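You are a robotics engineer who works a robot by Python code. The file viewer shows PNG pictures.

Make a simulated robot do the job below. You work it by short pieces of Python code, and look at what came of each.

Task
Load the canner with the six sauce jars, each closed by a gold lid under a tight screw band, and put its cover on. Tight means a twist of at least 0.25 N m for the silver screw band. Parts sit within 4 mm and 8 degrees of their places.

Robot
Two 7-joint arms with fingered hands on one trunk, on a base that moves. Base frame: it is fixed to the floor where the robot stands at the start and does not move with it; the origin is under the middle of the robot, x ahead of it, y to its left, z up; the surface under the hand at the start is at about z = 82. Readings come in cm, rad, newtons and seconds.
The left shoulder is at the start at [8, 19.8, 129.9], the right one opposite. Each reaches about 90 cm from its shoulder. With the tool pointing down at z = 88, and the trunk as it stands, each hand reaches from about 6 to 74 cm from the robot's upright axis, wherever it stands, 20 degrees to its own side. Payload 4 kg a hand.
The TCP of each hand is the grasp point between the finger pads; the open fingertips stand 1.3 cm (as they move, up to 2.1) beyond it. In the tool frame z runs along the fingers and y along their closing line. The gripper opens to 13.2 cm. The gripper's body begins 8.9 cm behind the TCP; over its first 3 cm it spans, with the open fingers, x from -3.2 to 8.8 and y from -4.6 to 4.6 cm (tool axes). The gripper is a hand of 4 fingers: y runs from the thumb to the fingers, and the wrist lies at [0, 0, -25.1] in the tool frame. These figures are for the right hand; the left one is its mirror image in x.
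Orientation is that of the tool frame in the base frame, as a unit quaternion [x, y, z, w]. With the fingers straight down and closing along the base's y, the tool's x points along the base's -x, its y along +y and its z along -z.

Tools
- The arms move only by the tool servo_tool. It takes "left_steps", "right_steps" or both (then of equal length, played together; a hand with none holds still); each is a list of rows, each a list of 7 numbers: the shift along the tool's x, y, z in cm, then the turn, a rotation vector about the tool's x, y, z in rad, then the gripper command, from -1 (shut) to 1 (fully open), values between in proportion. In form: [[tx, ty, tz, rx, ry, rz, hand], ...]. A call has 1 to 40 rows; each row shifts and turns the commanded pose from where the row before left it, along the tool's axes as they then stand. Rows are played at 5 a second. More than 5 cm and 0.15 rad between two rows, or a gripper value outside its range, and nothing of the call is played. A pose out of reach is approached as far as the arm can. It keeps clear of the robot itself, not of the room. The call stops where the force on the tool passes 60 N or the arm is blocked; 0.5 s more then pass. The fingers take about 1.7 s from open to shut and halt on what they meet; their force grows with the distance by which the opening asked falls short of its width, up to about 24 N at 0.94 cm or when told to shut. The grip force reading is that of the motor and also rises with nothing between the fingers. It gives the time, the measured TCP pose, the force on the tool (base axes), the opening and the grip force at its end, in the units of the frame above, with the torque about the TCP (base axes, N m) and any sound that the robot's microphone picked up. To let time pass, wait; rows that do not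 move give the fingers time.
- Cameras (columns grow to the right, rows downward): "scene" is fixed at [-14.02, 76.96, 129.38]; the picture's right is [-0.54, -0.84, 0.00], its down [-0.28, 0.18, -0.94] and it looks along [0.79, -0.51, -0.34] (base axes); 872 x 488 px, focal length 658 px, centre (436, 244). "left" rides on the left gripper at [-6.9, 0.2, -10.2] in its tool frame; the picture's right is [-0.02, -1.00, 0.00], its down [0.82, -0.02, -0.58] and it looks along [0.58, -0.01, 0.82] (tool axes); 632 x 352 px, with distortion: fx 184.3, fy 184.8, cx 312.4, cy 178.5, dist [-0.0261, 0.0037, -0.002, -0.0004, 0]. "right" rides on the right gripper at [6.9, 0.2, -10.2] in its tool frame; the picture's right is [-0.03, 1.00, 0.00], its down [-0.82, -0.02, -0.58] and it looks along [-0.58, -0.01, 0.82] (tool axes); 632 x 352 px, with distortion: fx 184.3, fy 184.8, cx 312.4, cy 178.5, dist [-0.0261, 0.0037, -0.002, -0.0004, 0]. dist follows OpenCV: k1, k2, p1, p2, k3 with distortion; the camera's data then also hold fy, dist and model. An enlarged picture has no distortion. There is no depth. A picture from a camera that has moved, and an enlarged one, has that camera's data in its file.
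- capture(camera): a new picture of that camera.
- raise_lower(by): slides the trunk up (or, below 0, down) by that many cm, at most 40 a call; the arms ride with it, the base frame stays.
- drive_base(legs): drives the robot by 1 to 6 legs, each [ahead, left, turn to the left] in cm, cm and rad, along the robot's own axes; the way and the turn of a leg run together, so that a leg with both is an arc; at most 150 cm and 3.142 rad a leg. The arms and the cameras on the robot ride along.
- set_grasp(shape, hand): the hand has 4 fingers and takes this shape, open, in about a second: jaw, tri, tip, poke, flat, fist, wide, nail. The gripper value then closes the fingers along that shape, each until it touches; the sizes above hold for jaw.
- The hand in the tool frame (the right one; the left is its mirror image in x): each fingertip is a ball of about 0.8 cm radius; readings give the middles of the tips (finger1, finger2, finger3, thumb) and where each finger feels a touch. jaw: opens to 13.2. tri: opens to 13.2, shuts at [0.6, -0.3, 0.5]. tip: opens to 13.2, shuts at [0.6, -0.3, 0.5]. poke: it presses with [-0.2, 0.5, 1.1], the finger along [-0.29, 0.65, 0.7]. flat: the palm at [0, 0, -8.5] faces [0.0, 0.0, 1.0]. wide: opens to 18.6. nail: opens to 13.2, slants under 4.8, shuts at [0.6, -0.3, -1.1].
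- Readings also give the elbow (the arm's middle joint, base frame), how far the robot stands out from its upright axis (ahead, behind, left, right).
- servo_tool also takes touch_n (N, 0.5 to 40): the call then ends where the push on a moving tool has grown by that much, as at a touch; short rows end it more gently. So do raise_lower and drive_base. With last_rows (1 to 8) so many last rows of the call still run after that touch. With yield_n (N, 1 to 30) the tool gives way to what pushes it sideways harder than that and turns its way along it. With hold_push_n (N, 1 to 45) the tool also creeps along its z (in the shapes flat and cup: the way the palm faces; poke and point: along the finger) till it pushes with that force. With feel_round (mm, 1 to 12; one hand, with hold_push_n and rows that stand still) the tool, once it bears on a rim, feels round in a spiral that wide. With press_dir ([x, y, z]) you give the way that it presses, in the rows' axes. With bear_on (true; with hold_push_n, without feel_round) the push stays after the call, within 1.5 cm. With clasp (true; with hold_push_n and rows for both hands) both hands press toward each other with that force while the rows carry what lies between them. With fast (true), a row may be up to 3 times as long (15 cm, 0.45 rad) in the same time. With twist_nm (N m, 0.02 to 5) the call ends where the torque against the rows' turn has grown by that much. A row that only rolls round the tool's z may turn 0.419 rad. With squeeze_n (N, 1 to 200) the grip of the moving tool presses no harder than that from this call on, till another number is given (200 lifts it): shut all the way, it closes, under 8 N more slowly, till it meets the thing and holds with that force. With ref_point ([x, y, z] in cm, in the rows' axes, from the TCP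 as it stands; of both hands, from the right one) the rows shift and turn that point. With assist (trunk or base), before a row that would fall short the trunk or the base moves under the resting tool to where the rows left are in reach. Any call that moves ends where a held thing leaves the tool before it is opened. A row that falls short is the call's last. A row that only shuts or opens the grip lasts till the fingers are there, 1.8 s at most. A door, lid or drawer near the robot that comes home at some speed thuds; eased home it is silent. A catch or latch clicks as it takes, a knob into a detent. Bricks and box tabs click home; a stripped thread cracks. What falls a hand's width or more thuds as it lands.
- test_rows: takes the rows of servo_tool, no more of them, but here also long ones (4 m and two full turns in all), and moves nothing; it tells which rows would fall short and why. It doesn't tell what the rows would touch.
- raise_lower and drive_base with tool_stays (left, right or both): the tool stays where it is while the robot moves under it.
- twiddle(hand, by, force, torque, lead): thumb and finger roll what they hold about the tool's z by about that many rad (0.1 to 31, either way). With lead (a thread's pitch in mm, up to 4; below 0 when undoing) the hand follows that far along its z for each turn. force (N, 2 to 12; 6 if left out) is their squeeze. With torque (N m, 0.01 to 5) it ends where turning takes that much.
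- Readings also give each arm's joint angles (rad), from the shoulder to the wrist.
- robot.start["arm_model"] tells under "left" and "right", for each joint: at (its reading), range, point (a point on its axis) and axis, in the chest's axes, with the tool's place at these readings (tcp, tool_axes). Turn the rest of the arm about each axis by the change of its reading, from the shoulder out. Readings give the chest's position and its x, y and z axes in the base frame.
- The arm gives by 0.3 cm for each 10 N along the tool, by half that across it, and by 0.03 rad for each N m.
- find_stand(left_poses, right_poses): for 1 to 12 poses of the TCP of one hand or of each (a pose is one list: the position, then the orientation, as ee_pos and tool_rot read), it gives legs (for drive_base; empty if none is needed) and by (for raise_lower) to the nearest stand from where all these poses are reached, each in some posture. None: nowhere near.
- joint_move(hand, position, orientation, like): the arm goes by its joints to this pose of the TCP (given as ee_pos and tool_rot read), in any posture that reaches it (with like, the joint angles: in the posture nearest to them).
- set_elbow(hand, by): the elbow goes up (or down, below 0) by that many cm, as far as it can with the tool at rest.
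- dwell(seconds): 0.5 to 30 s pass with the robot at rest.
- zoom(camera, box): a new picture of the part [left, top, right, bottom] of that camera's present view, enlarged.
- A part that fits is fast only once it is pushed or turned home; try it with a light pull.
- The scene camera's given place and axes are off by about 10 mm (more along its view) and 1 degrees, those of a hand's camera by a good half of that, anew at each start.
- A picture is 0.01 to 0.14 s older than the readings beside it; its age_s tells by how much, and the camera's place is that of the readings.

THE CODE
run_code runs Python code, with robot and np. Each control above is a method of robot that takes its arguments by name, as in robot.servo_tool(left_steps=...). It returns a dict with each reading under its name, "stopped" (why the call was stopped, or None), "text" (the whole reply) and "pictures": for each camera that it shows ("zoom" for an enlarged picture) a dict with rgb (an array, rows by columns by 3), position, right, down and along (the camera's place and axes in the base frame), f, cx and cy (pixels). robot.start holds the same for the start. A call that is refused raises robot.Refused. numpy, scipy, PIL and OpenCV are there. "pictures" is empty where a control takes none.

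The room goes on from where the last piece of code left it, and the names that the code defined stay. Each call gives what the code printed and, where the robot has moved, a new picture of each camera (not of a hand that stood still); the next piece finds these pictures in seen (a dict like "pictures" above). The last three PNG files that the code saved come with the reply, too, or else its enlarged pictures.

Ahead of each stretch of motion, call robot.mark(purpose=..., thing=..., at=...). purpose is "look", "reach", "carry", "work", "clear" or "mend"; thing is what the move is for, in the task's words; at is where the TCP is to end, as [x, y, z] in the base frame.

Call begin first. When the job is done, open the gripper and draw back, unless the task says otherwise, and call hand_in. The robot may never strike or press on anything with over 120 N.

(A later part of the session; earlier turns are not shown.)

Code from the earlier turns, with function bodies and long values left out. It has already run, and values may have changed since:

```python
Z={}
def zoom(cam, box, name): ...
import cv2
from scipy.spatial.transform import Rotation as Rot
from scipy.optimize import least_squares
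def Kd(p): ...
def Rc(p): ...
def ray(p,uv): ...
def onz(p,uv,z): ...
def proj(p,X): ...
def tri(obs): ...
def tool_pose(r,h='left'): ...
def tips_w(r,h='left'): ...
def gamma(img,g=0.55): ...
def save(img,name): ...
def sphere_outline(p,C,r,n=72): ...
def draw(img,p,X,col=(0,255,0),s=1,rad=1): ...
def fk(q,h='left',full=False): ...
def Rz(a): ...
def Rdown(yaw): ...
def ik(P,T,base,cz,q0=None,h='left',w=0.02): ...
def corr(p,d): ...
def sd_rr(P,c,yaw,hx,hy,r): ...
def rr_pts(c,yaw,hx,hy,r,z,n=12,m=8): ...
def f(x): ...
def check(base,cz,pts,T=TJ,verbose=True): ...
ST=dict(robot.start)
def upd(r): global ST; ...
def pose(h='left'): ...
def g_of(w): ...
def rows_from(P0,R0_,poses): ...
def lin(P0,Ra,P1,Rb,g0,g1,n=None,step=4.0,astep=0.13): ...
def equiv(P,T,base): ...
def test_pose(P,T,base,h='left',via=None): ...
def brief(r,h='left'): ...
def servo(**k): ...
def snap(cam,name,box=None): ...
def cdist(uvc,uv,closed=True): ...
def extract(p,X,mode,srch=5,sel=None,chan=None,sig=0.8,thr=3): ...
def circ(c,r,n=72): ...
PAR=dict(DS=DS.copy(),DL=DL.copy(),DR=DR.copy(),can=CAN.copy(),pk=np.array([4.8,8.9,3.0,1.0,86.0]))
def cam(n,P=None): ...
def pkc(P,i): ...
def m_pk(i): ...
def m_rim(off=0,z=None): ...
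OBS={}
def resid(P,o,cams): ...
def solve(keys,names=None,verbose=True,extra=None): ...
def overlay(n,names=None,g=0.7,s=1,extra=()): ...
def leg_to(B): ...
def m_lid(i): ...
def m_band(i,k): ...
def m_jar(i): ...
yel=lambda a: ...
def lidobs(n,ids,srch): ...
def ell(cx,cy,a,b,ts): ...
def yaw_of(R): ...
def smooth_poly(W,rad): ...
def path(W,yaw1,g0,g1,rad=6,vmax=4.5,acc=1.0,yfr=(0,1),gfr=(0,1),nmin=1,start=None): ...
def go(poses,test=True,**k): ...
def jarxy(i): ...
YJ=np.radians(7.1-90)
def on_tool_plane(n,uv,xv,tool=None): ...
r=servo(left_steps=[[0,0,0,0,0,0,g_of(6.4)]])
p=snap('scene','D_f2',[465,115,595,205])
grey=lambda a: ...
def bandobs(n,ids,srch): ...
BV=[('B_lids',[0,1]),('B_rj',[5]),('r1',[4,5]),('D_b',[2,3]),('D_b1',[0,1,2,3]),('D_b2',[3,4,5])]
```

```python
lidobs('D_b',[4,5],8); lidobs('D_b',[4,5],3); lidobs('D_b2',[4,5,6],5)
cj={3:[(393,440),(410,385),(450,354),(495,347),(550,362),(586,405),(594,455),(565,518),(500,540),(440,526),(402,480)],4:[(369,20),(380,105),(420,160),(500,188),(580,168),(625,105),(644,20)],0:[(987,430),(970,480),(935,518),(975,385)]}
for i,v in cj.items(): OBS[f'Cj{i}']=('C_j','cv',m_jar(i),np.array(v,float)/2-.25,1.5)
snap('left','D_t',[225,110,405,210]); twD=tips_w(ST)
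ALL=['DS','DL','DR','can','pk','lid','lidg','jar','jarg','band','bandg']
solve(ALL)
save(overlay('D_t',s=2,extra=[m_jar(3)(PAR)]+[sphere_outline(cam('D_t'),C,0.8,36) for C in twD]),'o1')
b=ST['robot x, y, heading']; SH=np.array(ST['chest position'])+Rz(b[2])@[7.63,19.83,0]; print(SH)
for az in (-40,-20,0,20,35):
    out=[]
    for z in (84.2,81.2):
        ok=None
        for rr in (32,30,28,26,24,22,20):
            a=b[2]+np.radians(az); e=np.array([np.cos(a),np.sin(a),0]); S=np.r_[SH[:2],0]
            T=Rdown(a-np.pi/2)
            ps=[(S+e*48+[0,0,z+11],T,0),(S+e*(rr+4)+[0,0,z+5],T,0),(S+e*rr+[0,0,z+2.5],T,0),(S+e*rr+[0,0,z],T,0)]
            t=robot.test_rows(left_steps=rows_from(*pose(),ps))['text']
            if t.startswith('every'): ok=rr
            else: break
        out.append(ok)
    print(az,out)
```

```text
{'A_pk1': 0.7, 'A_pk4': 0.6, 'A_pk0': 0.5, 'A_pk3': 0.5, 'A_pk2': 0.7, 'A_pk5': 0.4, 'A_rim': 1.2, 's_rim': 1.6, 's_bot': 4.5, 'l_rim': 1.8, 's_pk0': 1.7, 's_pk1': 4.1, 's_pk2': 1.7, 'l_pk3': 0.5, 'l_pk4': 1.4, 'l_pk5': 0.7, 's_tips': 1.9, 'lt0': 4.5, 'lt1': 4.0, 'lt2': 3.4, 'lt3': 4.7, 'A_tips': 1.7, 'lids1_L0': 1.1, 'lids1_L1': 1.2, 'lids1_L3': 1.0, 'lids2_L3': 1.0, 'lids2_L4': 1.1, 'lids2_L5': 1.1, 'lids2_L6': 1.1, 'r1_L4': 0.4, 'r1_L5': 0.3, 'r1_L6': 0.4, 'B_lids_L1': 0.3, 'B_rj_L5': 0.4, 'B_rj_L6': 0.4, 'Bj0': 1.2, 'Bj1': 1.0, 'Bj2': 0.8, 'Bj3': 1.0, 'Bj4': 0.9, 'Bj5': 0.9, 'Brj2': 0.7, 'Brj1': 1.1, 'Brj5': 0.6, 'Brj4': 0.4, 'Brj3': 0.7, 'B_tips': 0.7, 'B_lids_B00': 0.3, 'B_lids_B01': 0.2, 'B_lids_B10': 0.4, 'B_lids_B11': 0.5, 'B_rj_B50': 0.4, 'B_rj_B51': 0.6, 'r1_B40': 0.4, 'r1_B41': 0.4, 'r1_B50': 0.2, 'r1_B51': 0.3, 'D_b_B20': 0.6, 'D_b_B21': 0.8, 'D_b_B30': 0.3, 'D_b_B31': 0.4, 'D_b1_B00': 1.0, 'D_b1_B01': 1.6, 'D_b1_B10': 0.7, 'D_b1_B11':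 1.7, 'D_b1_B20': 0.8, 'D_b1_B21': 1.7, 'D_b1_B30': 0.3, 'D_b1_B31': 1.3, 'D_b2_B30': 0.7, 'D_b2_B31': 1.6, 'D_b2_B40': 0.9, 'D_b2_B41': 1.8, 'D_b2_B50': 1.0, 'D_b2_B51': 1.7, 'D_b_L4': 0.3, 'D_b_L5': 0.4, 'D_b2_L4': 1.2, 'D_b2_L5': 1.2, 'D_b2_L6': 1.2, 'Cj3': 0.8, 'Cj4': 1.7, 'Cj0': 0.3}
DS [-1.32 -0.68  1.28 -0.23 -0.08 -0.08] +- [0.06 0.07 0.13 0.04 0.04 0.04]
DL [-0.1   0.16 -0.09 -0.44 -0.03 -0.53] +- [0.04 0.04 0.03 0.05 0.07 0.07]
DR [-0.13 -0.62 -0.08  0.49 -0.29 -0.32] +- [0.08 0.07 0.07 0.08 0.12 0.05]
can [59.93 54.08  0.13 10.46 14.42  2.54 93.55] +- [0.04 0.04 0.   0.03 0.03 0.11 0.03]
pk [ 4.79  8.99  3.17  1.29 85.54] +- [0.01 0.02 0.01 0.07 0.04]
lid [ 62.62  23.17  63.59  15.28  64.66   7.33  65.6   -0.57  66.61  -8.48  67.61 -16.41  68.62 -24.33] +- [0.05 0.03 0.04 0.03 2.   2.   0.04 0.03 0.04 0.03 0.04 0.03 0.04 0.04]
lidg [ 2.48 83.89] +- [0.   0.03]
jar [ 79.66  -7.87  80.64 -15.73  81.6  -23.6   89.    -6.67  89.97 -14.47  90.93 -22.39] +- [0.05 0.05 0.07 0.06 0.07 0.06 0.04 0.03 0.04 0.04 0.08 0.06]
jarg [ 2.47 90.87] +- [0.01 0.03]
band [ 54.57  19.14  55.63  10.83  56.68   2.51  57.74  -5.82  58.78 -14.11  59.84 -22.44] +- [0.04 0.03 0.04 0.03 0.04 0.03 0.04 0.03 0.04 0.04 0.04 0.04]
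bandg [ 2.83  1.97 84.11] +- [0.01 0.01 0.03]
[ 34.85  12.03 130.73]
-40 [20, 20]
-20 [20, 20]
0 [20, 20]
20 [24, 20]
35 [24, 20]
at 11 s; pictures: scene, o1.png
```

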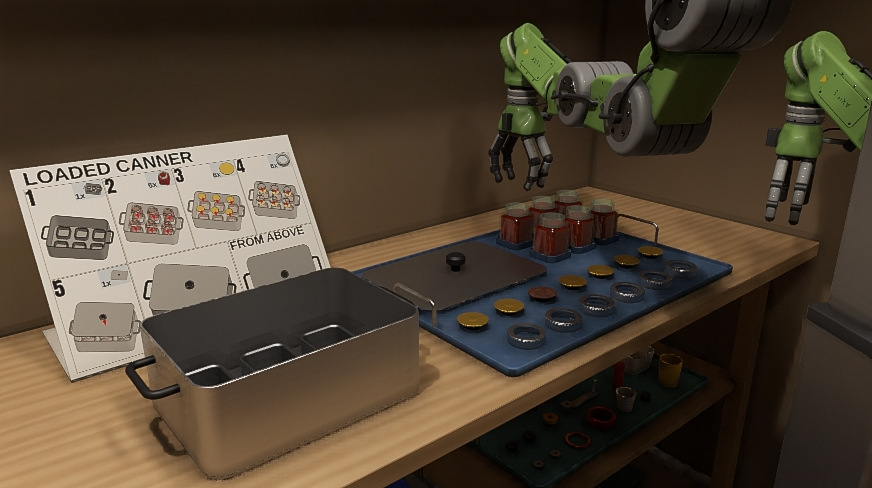

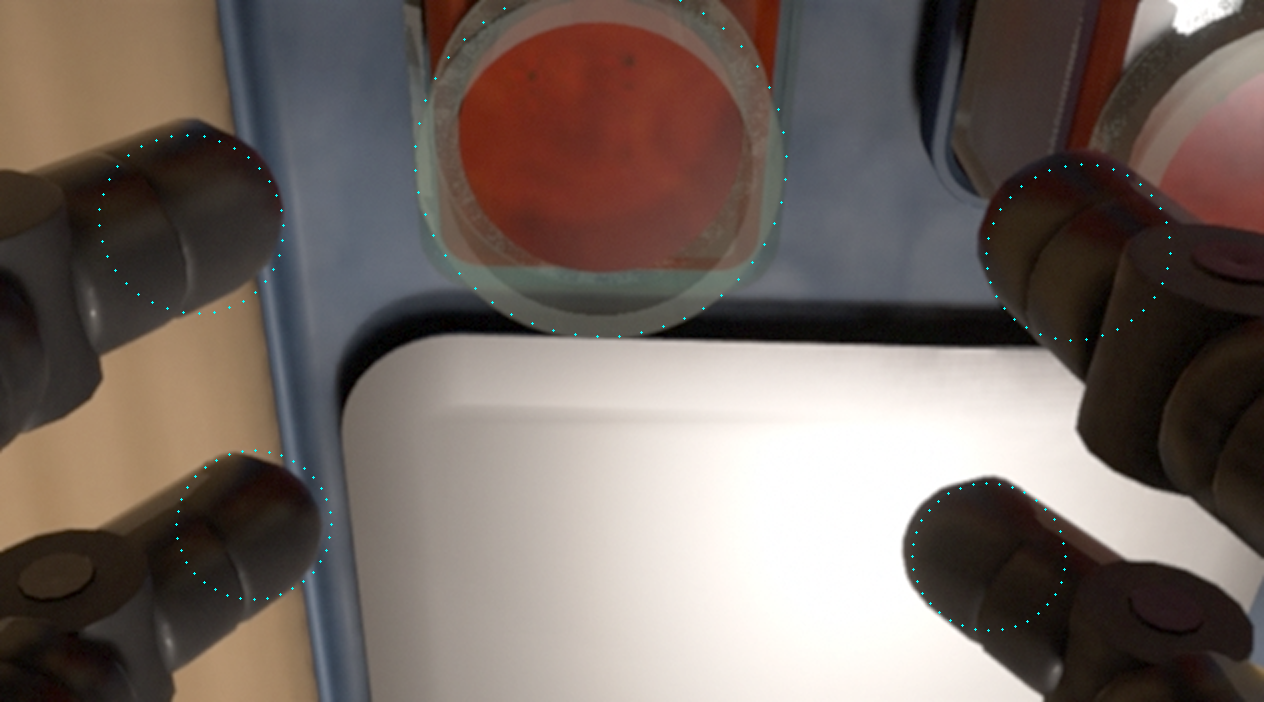

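```python
print('f3/f2 DIP,PIP',on_tool_plane('D_f2',[(231,296),(223,207),(432,347),(442,258)],2.8))
print('thumb PIP',on_tool_plane('D_f2',[(533,236)],-1.8),'DIP',on_tool_plane('D_f2',[(490,322)],-0.85))
print('open thumb PIP',on_tool_plane('D_f',[(537,231)],-1.8),'DIP',on_tool_plane('D_f',[(536,331)],-0.85))
print('open f',on_tool_plane('D_f',[(199,279),(220,201),(470,347),(449,253)],2.8))
print('MCP',on_tool_plane('D_f',[(289,105),(412,130)],1.8),on_tool_plane('D_f',[(485,117)],-1.8))
print('C_f',on_tool_plane('C_f',[(193,293),(183,186),(427,352),(442,244)],2.8),on_tool_plane('C_f',[(553,220)],-1.85),on_tool_plane('C_f',[(495,320)],-0.9))
```

```text
f3/f2 DIP,PIP [[ 2.8   5.03 -1.19]
 [ 2.8   5.61 -4.5 ]
 [ 2.8  -5.28 -1.24]
 [ 2.8  -5.54 -4.52]]
thumb PIP [[-1.8  -5.69 -4.69]] DIP [[-0.85 -4.72 -1.47]]
open thumb PIP [[-1.8  -5.86 -4.9 ]] DIP [[-0.85 -6.91 -1.56]]
open f [[ 2.8   6.81 -1.52]
 [ 2.8   5.79 -4.7 ]
 [ 2.8  -7.07 -1.59]
 [ 2.8  -5.85 -4.75]]
MCP [[ 1.8   3.32 -8.56]
 [ 1.8  -2.88 -8.55]] [[-1.8  -3.08 -8.62]]
C_f [[ 2.8   4.92 -1.14]
 [ 2.8   5.51 -4.46]
 [ 2.8  -5.08 -1.2 ]
 [ 2.8  -5.46 -4.54]] [[-1.85 -5.65 -4.64]] [[-0.9  -4.41 -1.47]]
at 11 s; pictures: none, as the robot has not moved
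```

```python
from scipy.optimize import fsolve
from functools import lru_cache
@lru_cache(None)
def finger2d(y,thumb=False):
    k=0.0 if thumb else 0.65
    def J(a):
        an=[a[0],a[0]-a[1],a[0]-a[1]*(1+k)]; p=[np.array([3.1,-8.55])]
        for L,t in zip((4.72,3.35,2.22),an): p.append(p[-1]+L*np.array([np.sin(t),np.cos(t)]))
        return np.array(p)
    return J(fsolve(lambda a:J(a)[-1]-[y,0.55],[0.55,0.7]))
print(finger2d(3.98),finger2d(4.08,True))
def hand_pts(ys):
    out=[]
    for (x,sg,th),y in zip([(-1.82,1,False),(1.82,1,False),(1.82,-1,False),(-1.82,-1,True)],ys):
        j=finger2d(round(float(y),2),th)
        for a,b,r in ((j[1],j[2],.88),(j[2],j[3],.82)):
            for t in np.linspace(0,1,14): p=a+(b-a)*t; out.append([x,sg*p[0],p[1],r])
        out.append([x,sg*j[2][0],j[2][1],0.97])
    return np.array(out)
def clearance(R,TCP,ys,rimz=93.55):
    H=hand_pts(ys); X=TCP+H[:,:3]@R.T; c=PAR['can']
    dh=-sd_rr(X,c[:2],c[2],c[3]-.27,c[4]-.27,c[5]-.27); dz=X[:,2]-rimz
    d=np.where(dz>0,np.hypot(np.maximum(dh,0),dz),dh)
    return (d-H[:,3]).min()
def tilted(yaw,lean_az,th):
    ax=np.array([-np.sin(lean_az),np.cos(lean_az),0]); return Rot.from_rotvec(ax*th).as_matrix()@Rdown(yaw)
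def grip_eval(pi,yaw,lean_az,th,top=90.9,hi=0.3,rel=0.3,rad=3.68):
    R=tilted(yaw,lean_az,th); y0=np.sqrt(rad**2-1.82**2)
    tips=np.array([[sx*1.82,sy*y0,0] for sx in(1,-1) for sy in(1,-1)])@R.T
    spread=np.ptp(tips[:,2]); C=np.r_[pkc(PAR,pi),top-hi-tips[:,2].max()]
    y1=y0/np.sqrt(1-R[2,1]**2); TCP=C-R[:,2]*0.55
    return spread,clearance(R,TCP,[y1]*4),clearance(R,TCP,[y1+rel]*4)
yc=PAR['can'][2]
for pi,name,inward in ((0,'far-left',yc+np.radians(225)),(3,'near-left',yc+np.radians(-45))):
    res=[]
    for yw in np.arange(-180,180,7.5):
        for la in np.arange(-60,61,15):
            for th in (0,6,9,12,15,18):
                e=grip_eval(pi,yc+np.radians(yw),inward+np.radians(la),np.radians(th))
                if e[0]<=1.12: res.append((e[2],e[1],e[0],yw,la,th))
    res.sort(reverse=True); print(name); print(np.array(res[:14]))
print('mid',grip_eval(1,yc,0,0),grip_eval(4,yc,0,0),'straight',grip_eval(0,yc-np.pi/2,0,0),grip_eval(0,yc-np.pi/2,yc+np.pi,np.radians(10)))
```

```text
[[ 3.1  -8.55]
 [ 5.69 -4.6 ]
 [ 5.23 -1.28]
 [ 3.98  0.55]] [[ 3.1  -8.55]
 [ 5.87 -4.73]
 [ 4.79 -1.55]
 [ 4.08  0.55]]
far-left
[[  0.1    0.27   1.07  82.5  -45.     9.  ]
 [  0.06   0.22   1.07  82.5  -60.     9.  ]
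 [  0.05   0.19   0.92  52.5    0.    12.  ]
 [  0.01   0.16   1.11  60.   -30.     9.  ]
 [ -0.     0.16   1.11  75.   -45.     9.  ]
 [ -0.02   0.11   0.7   52.5    0.     9.  ]
 [ -0.02   0.14   1.    75.   -60.     9.  ]
 [ -0.02   0.11   1.08  60.     0.    12.  ]
 [ -0.04   0.11   1.07  67.5  -60.     9.  ]
 [ -0.06   0.1    1.06  82.5    0.     9.  ]
 [ -0.06   0.09   0.99  60.   -15.     9.  ]
 [ -0.08   0.08   1.11  75.   -15.     9.  ]
 [ -0.08   0.08   1.   135.     0.     9.  ]
 [ -0.08   0.08   0.71  82.5  -45.     6.  ]]
near-left
[[   0.1     0.27    1.07  -97.5    45.      9.  ]
 [   0.07    0.23    0.94  135.      0.     15.  ]
 [   0.06    0.22    1.07  -97.5    30.      9.  ]
 [   0.02    0.16    1.11 -120.     30.      9.  ]
 [  -0.      0.14    1.07 -127.5     0.      9.  ]
 [  -0.      0.16    1.11 -105.     45.      9.  ]
 [  -0.01    0.15    0.76  135.      0.     12.  ]
 [  -0.02    0.14    1.   -105.     30.      9.  ]
 [  -0.02    0.07    1.11 -120.     60.      9.  ]
 [  -0.03    0.1     1.   -120.     15.      9.  ]
 [  -0.04    0.11    1.07 -112.5    30.      9.  ]
 [  -0.07    0.07    1.07 -127.5    15.      9.  ]
 [  -0.08    0.08    0.71  -97.5    45.      6.  ]
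 [  -0.09    0.07    0.57  135.      0.      9.  ]]
mid (np.float64(0.0), np.float64(2.6110941362045104), np.float64(2.611094136204506)) (np.float64(0.0), np.float64(2.6110941362045104), np.float64(2.6110941362045095)) straight (np.float64(0.0), np.float64(-0.3946698552980583), np.float64(-0.5837763248940357)) (np.float64(1.1108055539653712), np.float64(0.1302789664303845), np.float64(-0.09502977389627953))
at 11 s; pictures: none, as the robot has not moved
```

```python
def lidxy(i): return PAR['lid'][2*i:2*i+2].copy()
def bandxy(i): return PAR['band'][2*i:2*i+2].copy()
robot.mark(purpose='reach',thing='gold lid',at=[*lidxy(4),84.35])
r=upd(robot.set_grasp(shape='jaw',hand='left'))
r=go(path([np.r_[lidxy(4),96.0],np.r_[lidxy(4),87.5]],YJ,1,g_of(5.7),rad=7,gfr=(0,0.7)))
print(r['left_fingertips'], pose()[0][:2]-lidxy(4))
snap('left','E_l',[235,40,405,200]); 
lidobs('E_l',[4],8); lidobs('E_l',[4],3)
def fit_circle(n,pts,r0,z=None,r=None,c0=None):
    c=cam(n); pts=np.array(pts,float)
    if z is not None:
        X=onz(c,pts,z); s=least_squares(lambda x:np.linalg.norm(X[:,:2]-x[:2],axis=1)-x[2],np.r_[X[:,:2].mean(0),r0],loss='soft_l1',f_scale=0.02); return s.x
    s=least_squares(lambda x:cdist(proj(c,circ(x,r,96)),pts),c0,loss='soft_l1'); return s.x
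pts=OBS['E_l_L4'][3]
print(len(pts),fit_circle('E_l',pts,2.48,z=PAR['lidg'][1]),fit_circle('E_l',pts,0,r=2.48,c0=np.r_[lidxy(4),83.9]),lidxy(4))
save(overlay('E_l',s=2,extra=[sphere_outline(cam('E_l'),C,0.8,36) for C in tips_w(ST)]),'o1')
```

```text
t=14.0 stop=None P=[66.77 -8.58 87.06] yaw=-83.0 zax=[0.0, 0.0, -1.0] F=[0.4, 1.0, -0.2] Tq=[-0.01, 0.02, -0.01] w=5.61 gf=0.0 q=[-0.188, -0.487, 1.381, 0.949, 0.864, -2.334, 1.555] cz=130.14
   > left joints allow a turn about the tool's z of: [4.887, -1.571]
[[-1.8, 3.61, 0.49], [1.72, 3.63, 0.53], [1.89, -3.61, 0.48], [-1.8, -3.66, 0.61]] [ 0.16 -0.1 ]
48 [66.52 -8.48  2.47] [66.51 -8.46 83.84] [66.61 -8.48]
at 14 s; pictures: scene, left, o1.png
```

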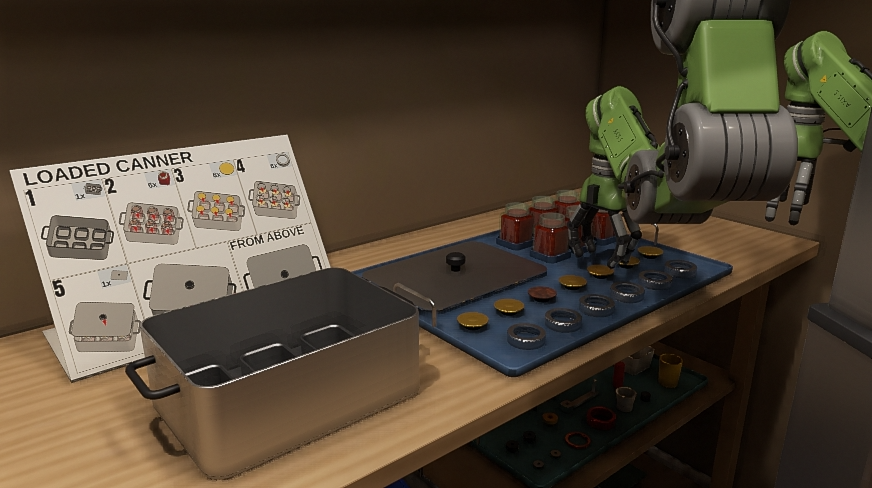

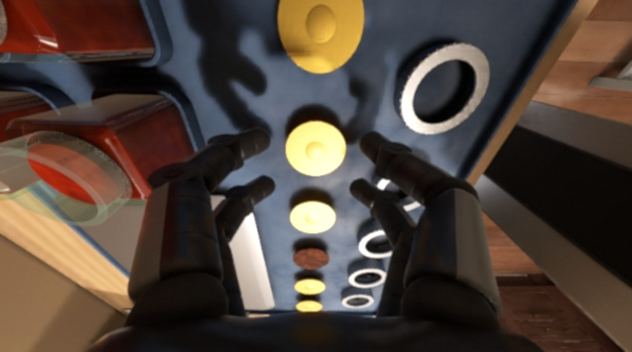

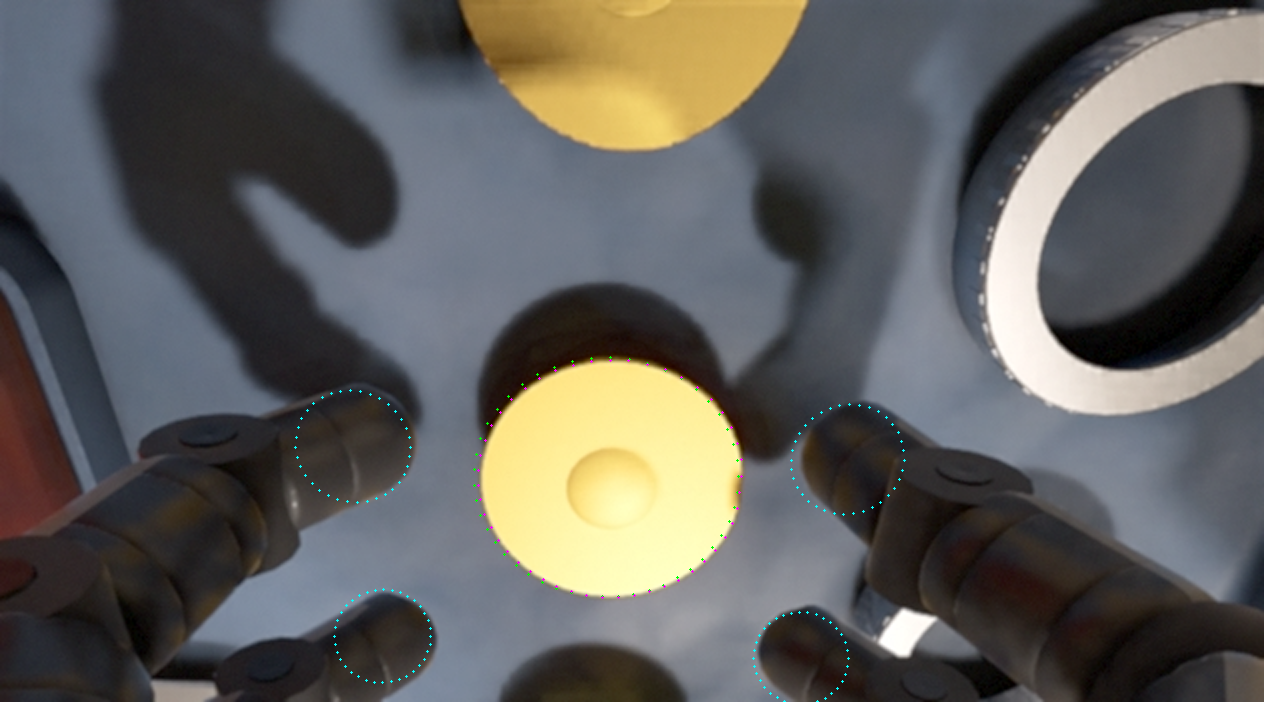

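```python
TJ=Rdown(YJ)
def straight(P1,R1,g0,g1=None,n=None,step=1.2,**k):
    P0,Ra=pose(); return go(lin(P0,Ra,P1,R1,g0,g0 if g1 is None else g1,n=n,step=step),**k)
def grip(g=-1,n=1,**k):
    r=servo(left_steps=[[0,0,0,0,0,0,g]]*n,**k); print('tips',r['left_fingertips']); return r
r=straight([66.54,-8.48,84.35],TJ,g_of(5.7))
if r['stopped'] is None and abs(pose()[0][2]-84.35)<0.15:
    r=grip(squeeze_n=6); print(r['text'])
    snap('left','E_g',[235,110,405,240]); save(overlay('E_g',s=2,extra=[m_lid(4)(PAR)]+[sphere_outline(cam('E_g'),C,0.8,36) for C in tips_w(ST)]),'o1')
    save(gamma(snap('scene','E_s',[540,215,685,296])['rgb'],.6),'o2')
```

```text
t=15.4 stop=None P=[66.53 -8.72 84.51] yaw=-82.6 zax=[0.0, 0.0, -1.0] F=[-0.1, 0.1, -0.4] Tq=[0.0, 0.0, 0.0] w=5.65 gf=0.0 q=[-0.188, -0.469, 1.288, 0.983, 0.815, -2.26, 1.517] cz=130.14
   > left joints allow a turn about the tool's z of: [4.887, -1.571]
at 15 s; pictures: scene, left
```

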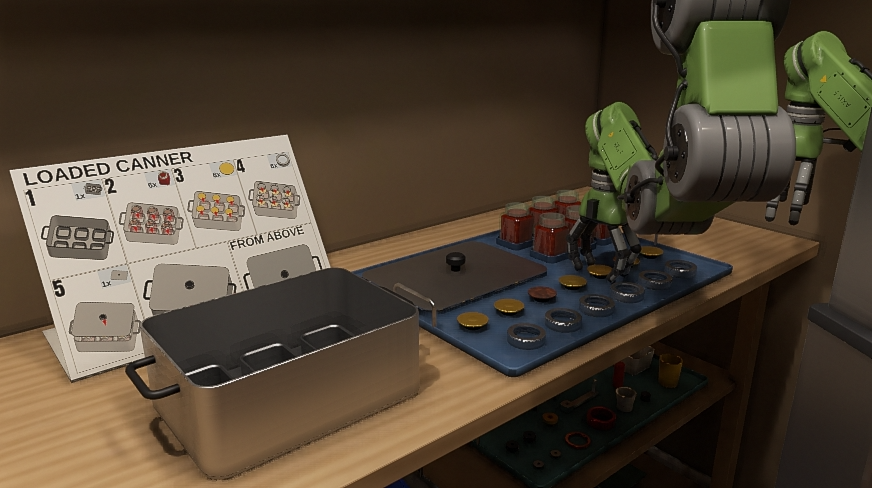

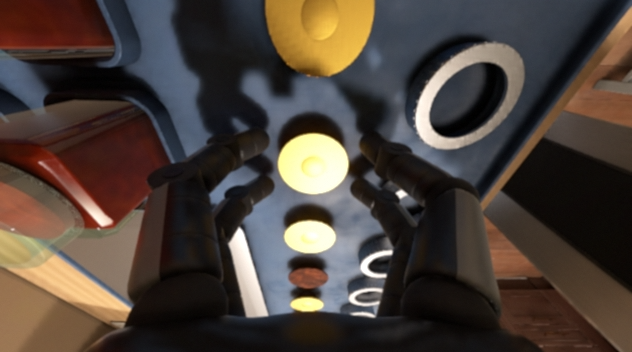

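```python
r=straight([66.54,-8.48,84.35],TJ,g_of(5.7),n=1)
e=pose()[0]-[66.54,-8.48,84.35]; print(e)
if abs(e[2])<0.15 and np.hypot(*e[:2])<0.25:
    r=grip(squeeze_n=6); print(r['text'])
    snap('left','E_g',[235,110,405,240]); save(overlay('E_g',s=2,extra=[m_lid(4)(PAR)]+[sphere_outline(cam('E_g'),C,0.8,36) for C in tips_w(ST)]),'o1')
    save(gamma(snap('scene','E_s',[540,215,685,296])['rgb'],.6),'o2')
```

```text
t=16.2 stop=None P=[66.57 -8.41 84.46] yaw=-82.6 zax=[-0.003, -0.0, -1.0] F=[1.3, 0.4, 0.0] Tq=[0.0, 0.01, -0.04] w=5.65 gf=0.1 q=[-0.185, -0.469, 1.285, 0.983, 0.813, -2.258, 1.51] cz=130.14
   > left joints allow a turn about the tool's z of: [4.887, -1.571]
[0.03 0.07 0.11]
t=17.8 stop=None P=[66.56 -8.41 84.46] yaw=-82.6 zax=[-0.003, -0.0, -1.0] F=[0.4, 0.4, 0.8] Tq=[0.0, -0.01, -0.03] w=3.24 gf=6.0 q=[-0.185, -0.469, 1.285, 0.983, 0.813, -2.258, 1.511] cz=130.14
   > left_touch: [[-1.45, 1.91, 0.42], [1.5, 1.9, 0.43], [1.41, -1.84, 0.46], [-1.59, -1.98, 0.53]]
   > left joints allow a turn about the tool's z of: [4.887, -1.571]
tips [[-1.76, 2.32, 0.5], [1.76, 2.3, 0.49], [1.79, -2.37, 0.52], [-1.85, -2.31, 0.57]]
time: 17.8
left_ee_pos: [66.56, -8.41, 84.46]
left_tool_rot: [0.66, 0.751, -0.001, -0.001]
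left_force: [0.4, 0.4, 0.8]
left_mean force: [-0.02, 0.11, 0.1]
left_wrist_torque: [0.0, -0.01, -0.03]
left_width: 3.24
left_grasp_force: 6.0
left_shape: jaw
left_fingertips: [[-1.76, 2.32, 0.5], [1.76, 2.3, 0.49], [1.79, -2.37, 0.52], [-1.85, -2.31, 0.57]]
left_touch: [[-1.45, 1.91, 0.42], [1.5, 1.9, 0.43], [1.41, -1.84, 0.46], [-1.59, -1.98, 0.53]]
left_joint angles: [-0.185, -0.469, 1.285, 0.983, 0.813, -2.258, 1.511]
left_elbow: [40.92, 8.06, 106.22]
right_ee_pos: [49.8, -36.9, 95.85]
right_tool_rot: [-0.205, 0.979, 0.0, 0.002]
right_force: [0.8, -0.2, 0.1]
right_mean force: [0.24, 0.09, 0.08]
right_wrist_torque: [-0.01, 0.02, 0.02]
right_width: 13.21
right_grasp_force: 0.2
right_shape: jaw
right_fingertips: [[1.81, 7.41, 0.5], [-1.83, 7.37, 0.5], [-1.8, -7.5, 0.5], [1.76, -7.44, 0.5]]
right_joint angles: [0.005, -0.761, 1.616, 1.215, 1.827, 2.88, -0.546]
right_elbow: [22.95, -26.06, 109.49]
left joints allow a turn about the tool's z of: [4.887, -1.571]
trunk travel left (down, up): [-71.3, 12.7]
robot x, y, heading: [19.76, -3.11, -0.386]
stands out: [51.9, 27.5, 27.7, 27.7]
chest position: [20.16, -3.48, 130.14]
chest axes: [[0.9274, -0.374, -0.0015], [0.374, 0.9274, 0.0001], [0.0013, -0.0007, 1.0]]
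at 18 s; pictures: scene, left, o1.png, o2.png
```

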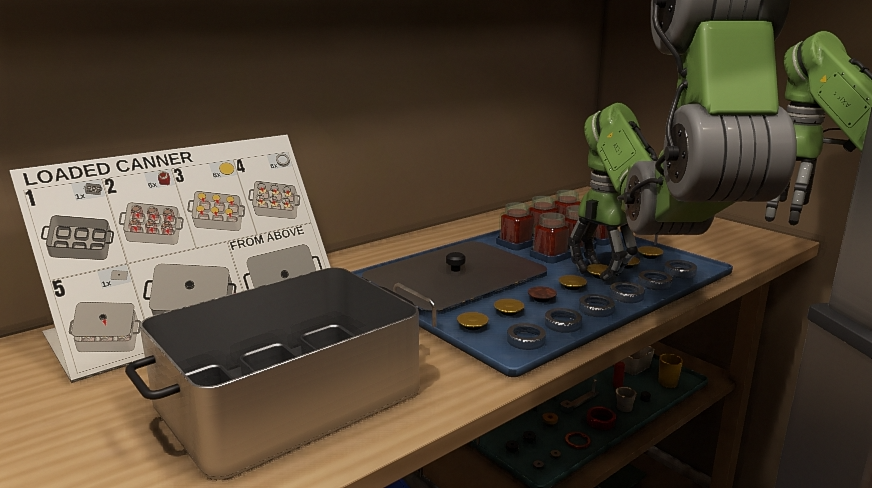

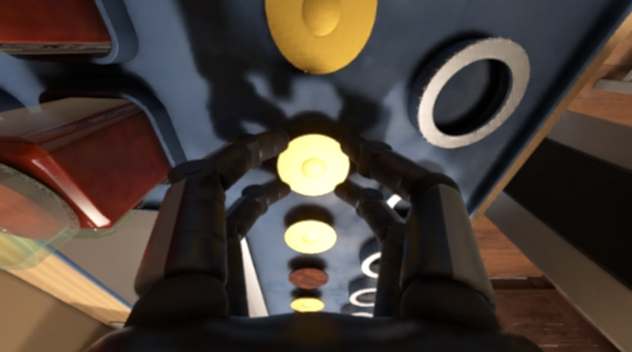

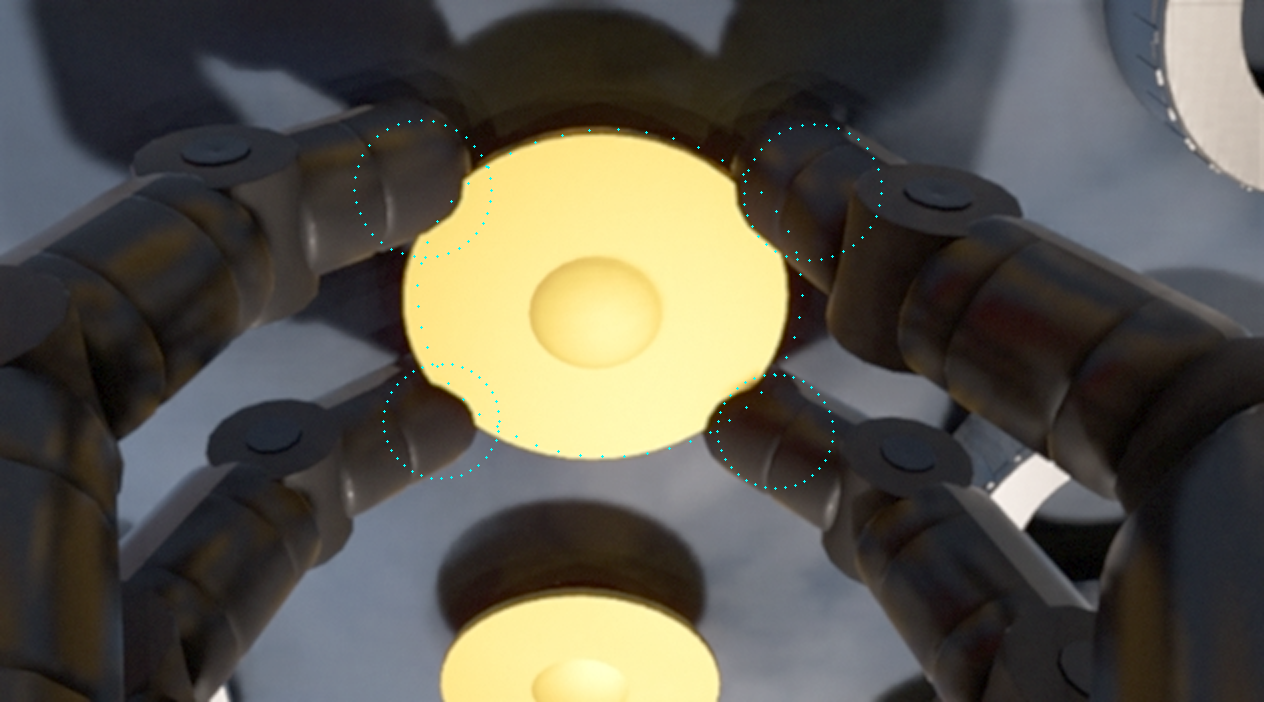

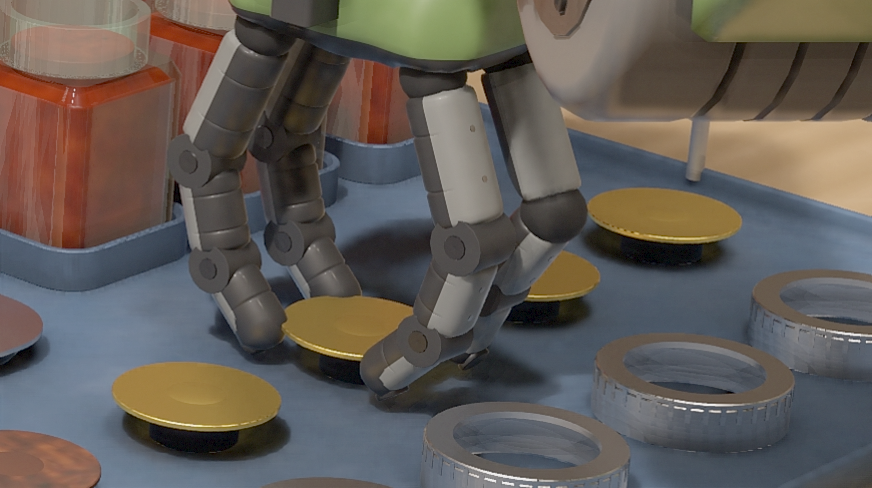

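```python
def in_tool(n,X):
    P,R=Z[n]['tool']; return R.T@(np.array(X)-P)
def held_circle(n,r,z0,mode='in',chan=yel,thr=6,srchs=(12,5,3),c0=(0,0),free_tilt=False):
    P,R=Z[n]['tool']; c=cam(n); x=np.r_[c0,z0]
    def X(x): return P+circ(x,r,90)@R.T
    tips=Z[n]['tips']
    def sel(u,Xi):
        t=R.T@(Xi-P); return np.linalg.norm(tips[:,:2]-t[:2],axis=1).min()>1.15
    for sr in srchs:
        pts=extract(c,X(x),mode,sr,sel=sel,chan=chan,thr=thr)
        s=least_squares(lambda x:cdist(proj(c,X(x)),pts),x,loss='soft_l1',f_scale=0.7); x=s.x
    return x,len(pts),float(np.sqrt(np.mean(s.fun**2))),X(x)
print(held_circle('E_g',2.48,0.55)[:3])
robot.mark(purpose='carry',thing='gold lid',at=[*jarxy(3),91.5])
P0=pose()[0]
r=go(path([np.r_[P0[:2],95.5],np.r_[jarxy(3),95.5],np.r_[jarxy(3),94.3]],YJ,-1,-1,rad=[6,3],vmax=3.5))
print(r['left_fingertips'])
snap('left','F_l',[235,70,405,230]); h=held_circle('F_l',2.48,0.55); print(h[:3])
save(overlay('F_l',s=2,extra=[m_jar(3)(PAR),h[3]]),'o1')
save(overlay(snap('scene','F_s',[450,160,595,241]) and 'F_s',extra=[h[3][::2],m_jar(3)(PAR)]),'o2')
```

```text
(array([-0.04,  0.22,  0.55]), 46, 0.39652263313286723)
t=18.6 stop=stopped in row 3 (left hand): the held thing left the tool; the commanded pose is now the measured one P=[66.44 -8.31 85.32] yaw=-82.9 zax=[0.001, -0.001, -1.0] F=[-3.0, 0.8, 4.6] Tq=[-0.03, 0.12, -0.01] w=1.68 gf=0.2 q=[-0.185, -0.489, 1.318, 0.983, 0.827, -2.278, 1.518] cz=130.01
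   > left_touch: [-, -, [1.31, -1.44, 1.35], [-2.28, -1.92, 1.34]]
   > left joints allow a turn about the tool's z of: [4.887, -1.571]
   > stopped in row 3 (left hand): the held thing left the tool; the commanded pose is now the measured one
[[-1.84, 1.51, 0.53], [1.79, 1.54, 0.42], [1.81, -1.57, 0.55], [-1.92, -1.65, 0.41]]
(array([-2.58,  1.28, -4.97]), 5, 1.764946043923557)
at 19 s; pictures: scene, left, o1.png, o2.png
```

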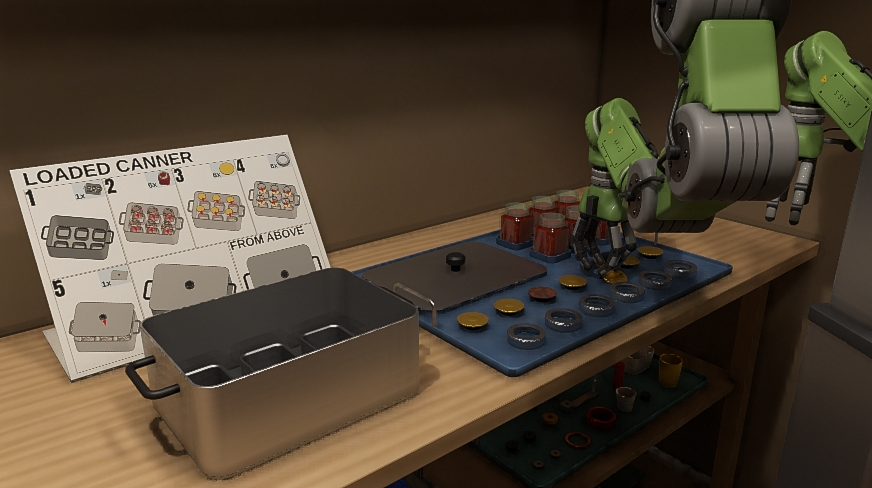

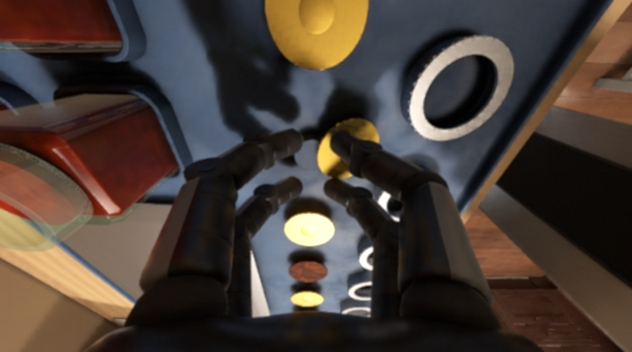

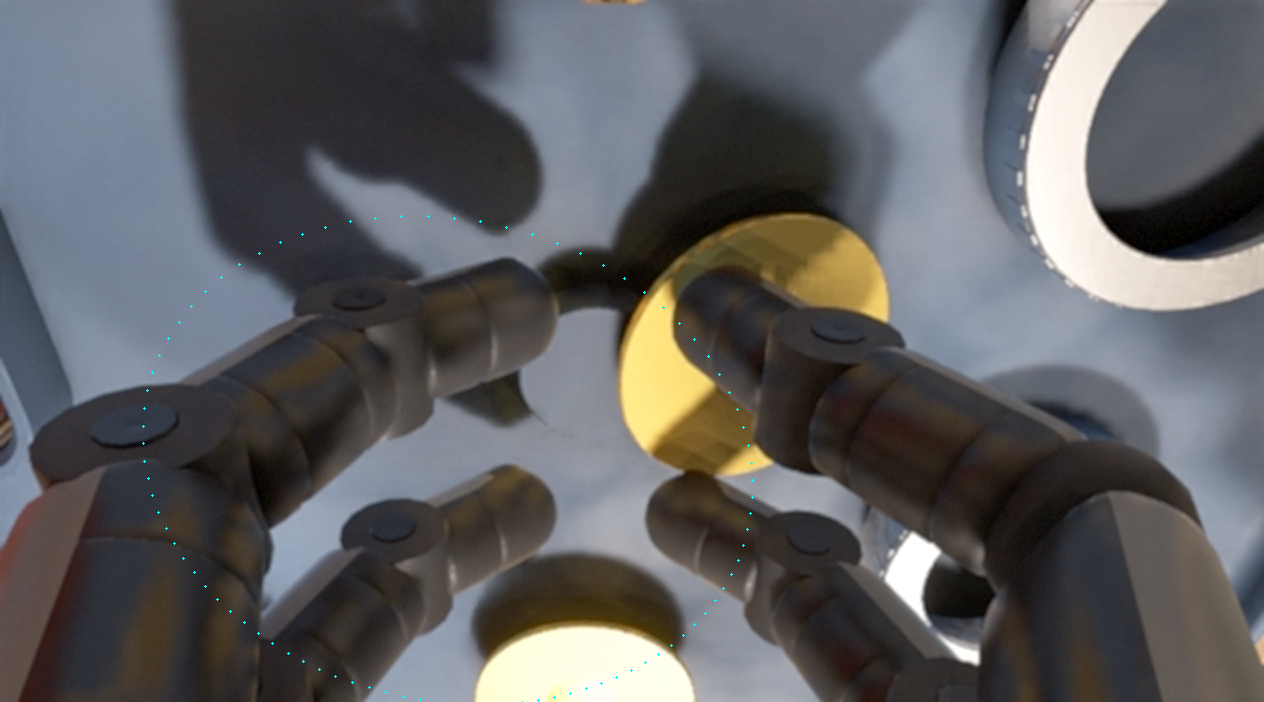

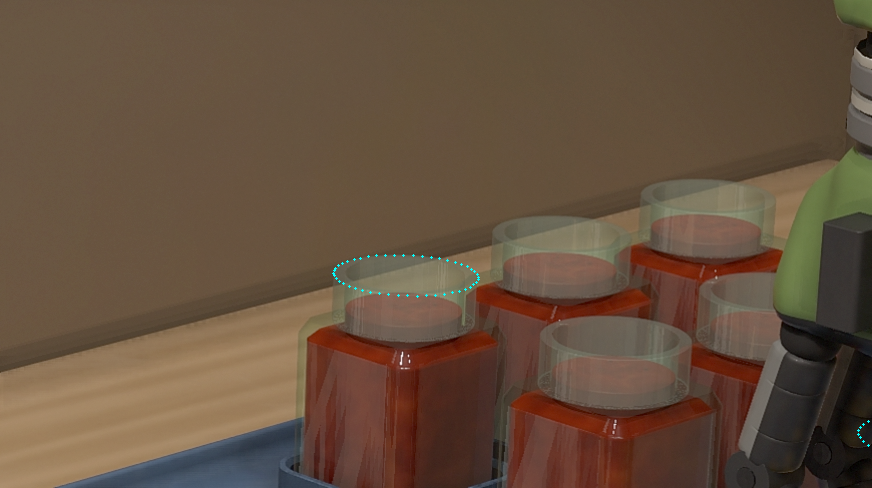

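```python
p=snap('scene','G_s',[565,235,665,300]); save(gamma(p['rgb'],.6),'o1')
p=snap('right','G_r',[330,200,475,281]); save(cv2.resize(gamma(p['rgb'],.6),None,fx=2,fy=2,interpolation=cv2.INTER_CUBIC),'o2')
print(on_tool_plane('E_s',[(205,270),(188,162),(420,343),(453,246)],2.8))
```

```text
[[ 2.8   3.98 -0.94]
 [ 2.8   4.93 -4.21]
 [ 2.8  -3.99 -1.01]
 [ 2.8  -4.79 -4.29]]
at 19 s; pictures: o1.png, o2.png
```

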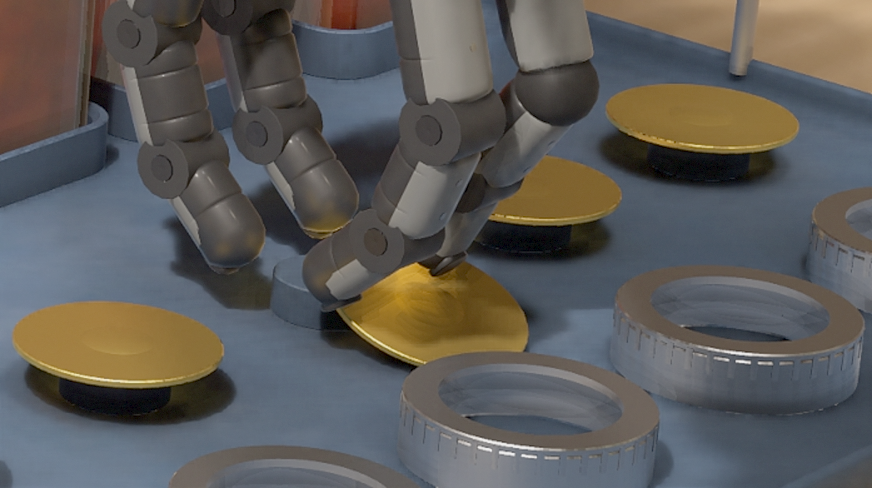

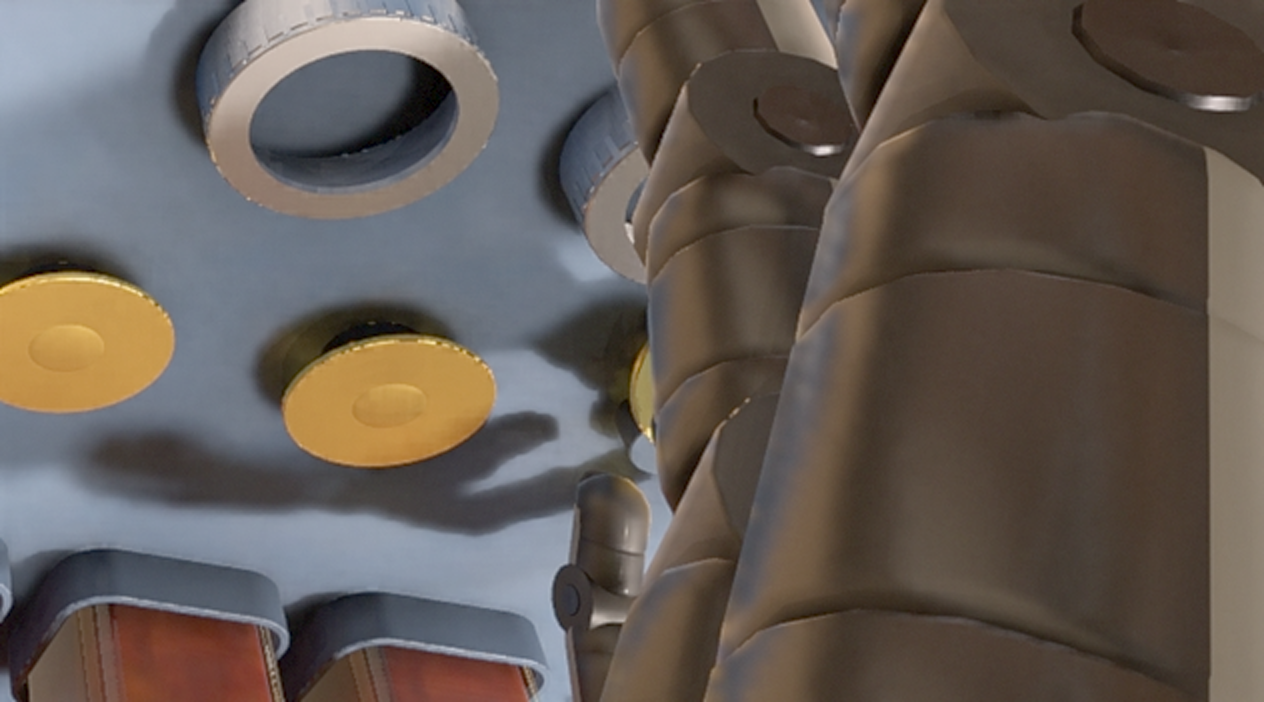

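```python
P0,Ra=pose()
robot.mark(purpose='mend',thing='gold lid',at=[P0[0],P0[1],88.0])
gN=g_of(1.6)
r=go([(P0+[0,0,0.3],Ra,gN),(P0+[0,0,0.7],Ra,gN),(P0+[0,0,1.3],Ra,gN),(P0+[-0.6,-0.2,2.0],Ra,g_of(4)),(P0+[-1.4,-0.5,2.5],Ra,g_of(6)),(P0+[-2.0,-0.7,2.7],Ra,g_of(7.5))])
snap('left','H_l',[235,70,405,200]); snap('scene','H_s',[565,235,665,300])
save(cv2.resize(Z['H_l']['rgb'],None,fx=2,fy=2,interpolation=cv2.INTER_CUBIC),'o1'); save(gamma(Z['H_s']['rgb'],.6),'o2')
```

```text
t=20.4 stop=None P=[64.56 -9.03 87.91] yaw=-82.9 zax=[0.003, -0.003, -1.0] F=[0.3, 0.4, -1.3] Tq=[-0.01, -0.02, -0.01] w=7.34 gf=0.0 q=[-0.23, -0.581, 1.438, 1.0, 0.88, -2.356, 1.618] cz=130.08
   > left joints allow a turn about the tool's z of: [4.887, -1.396]
at 20 s; pictures: scene, left, o1.png, o2.png
```

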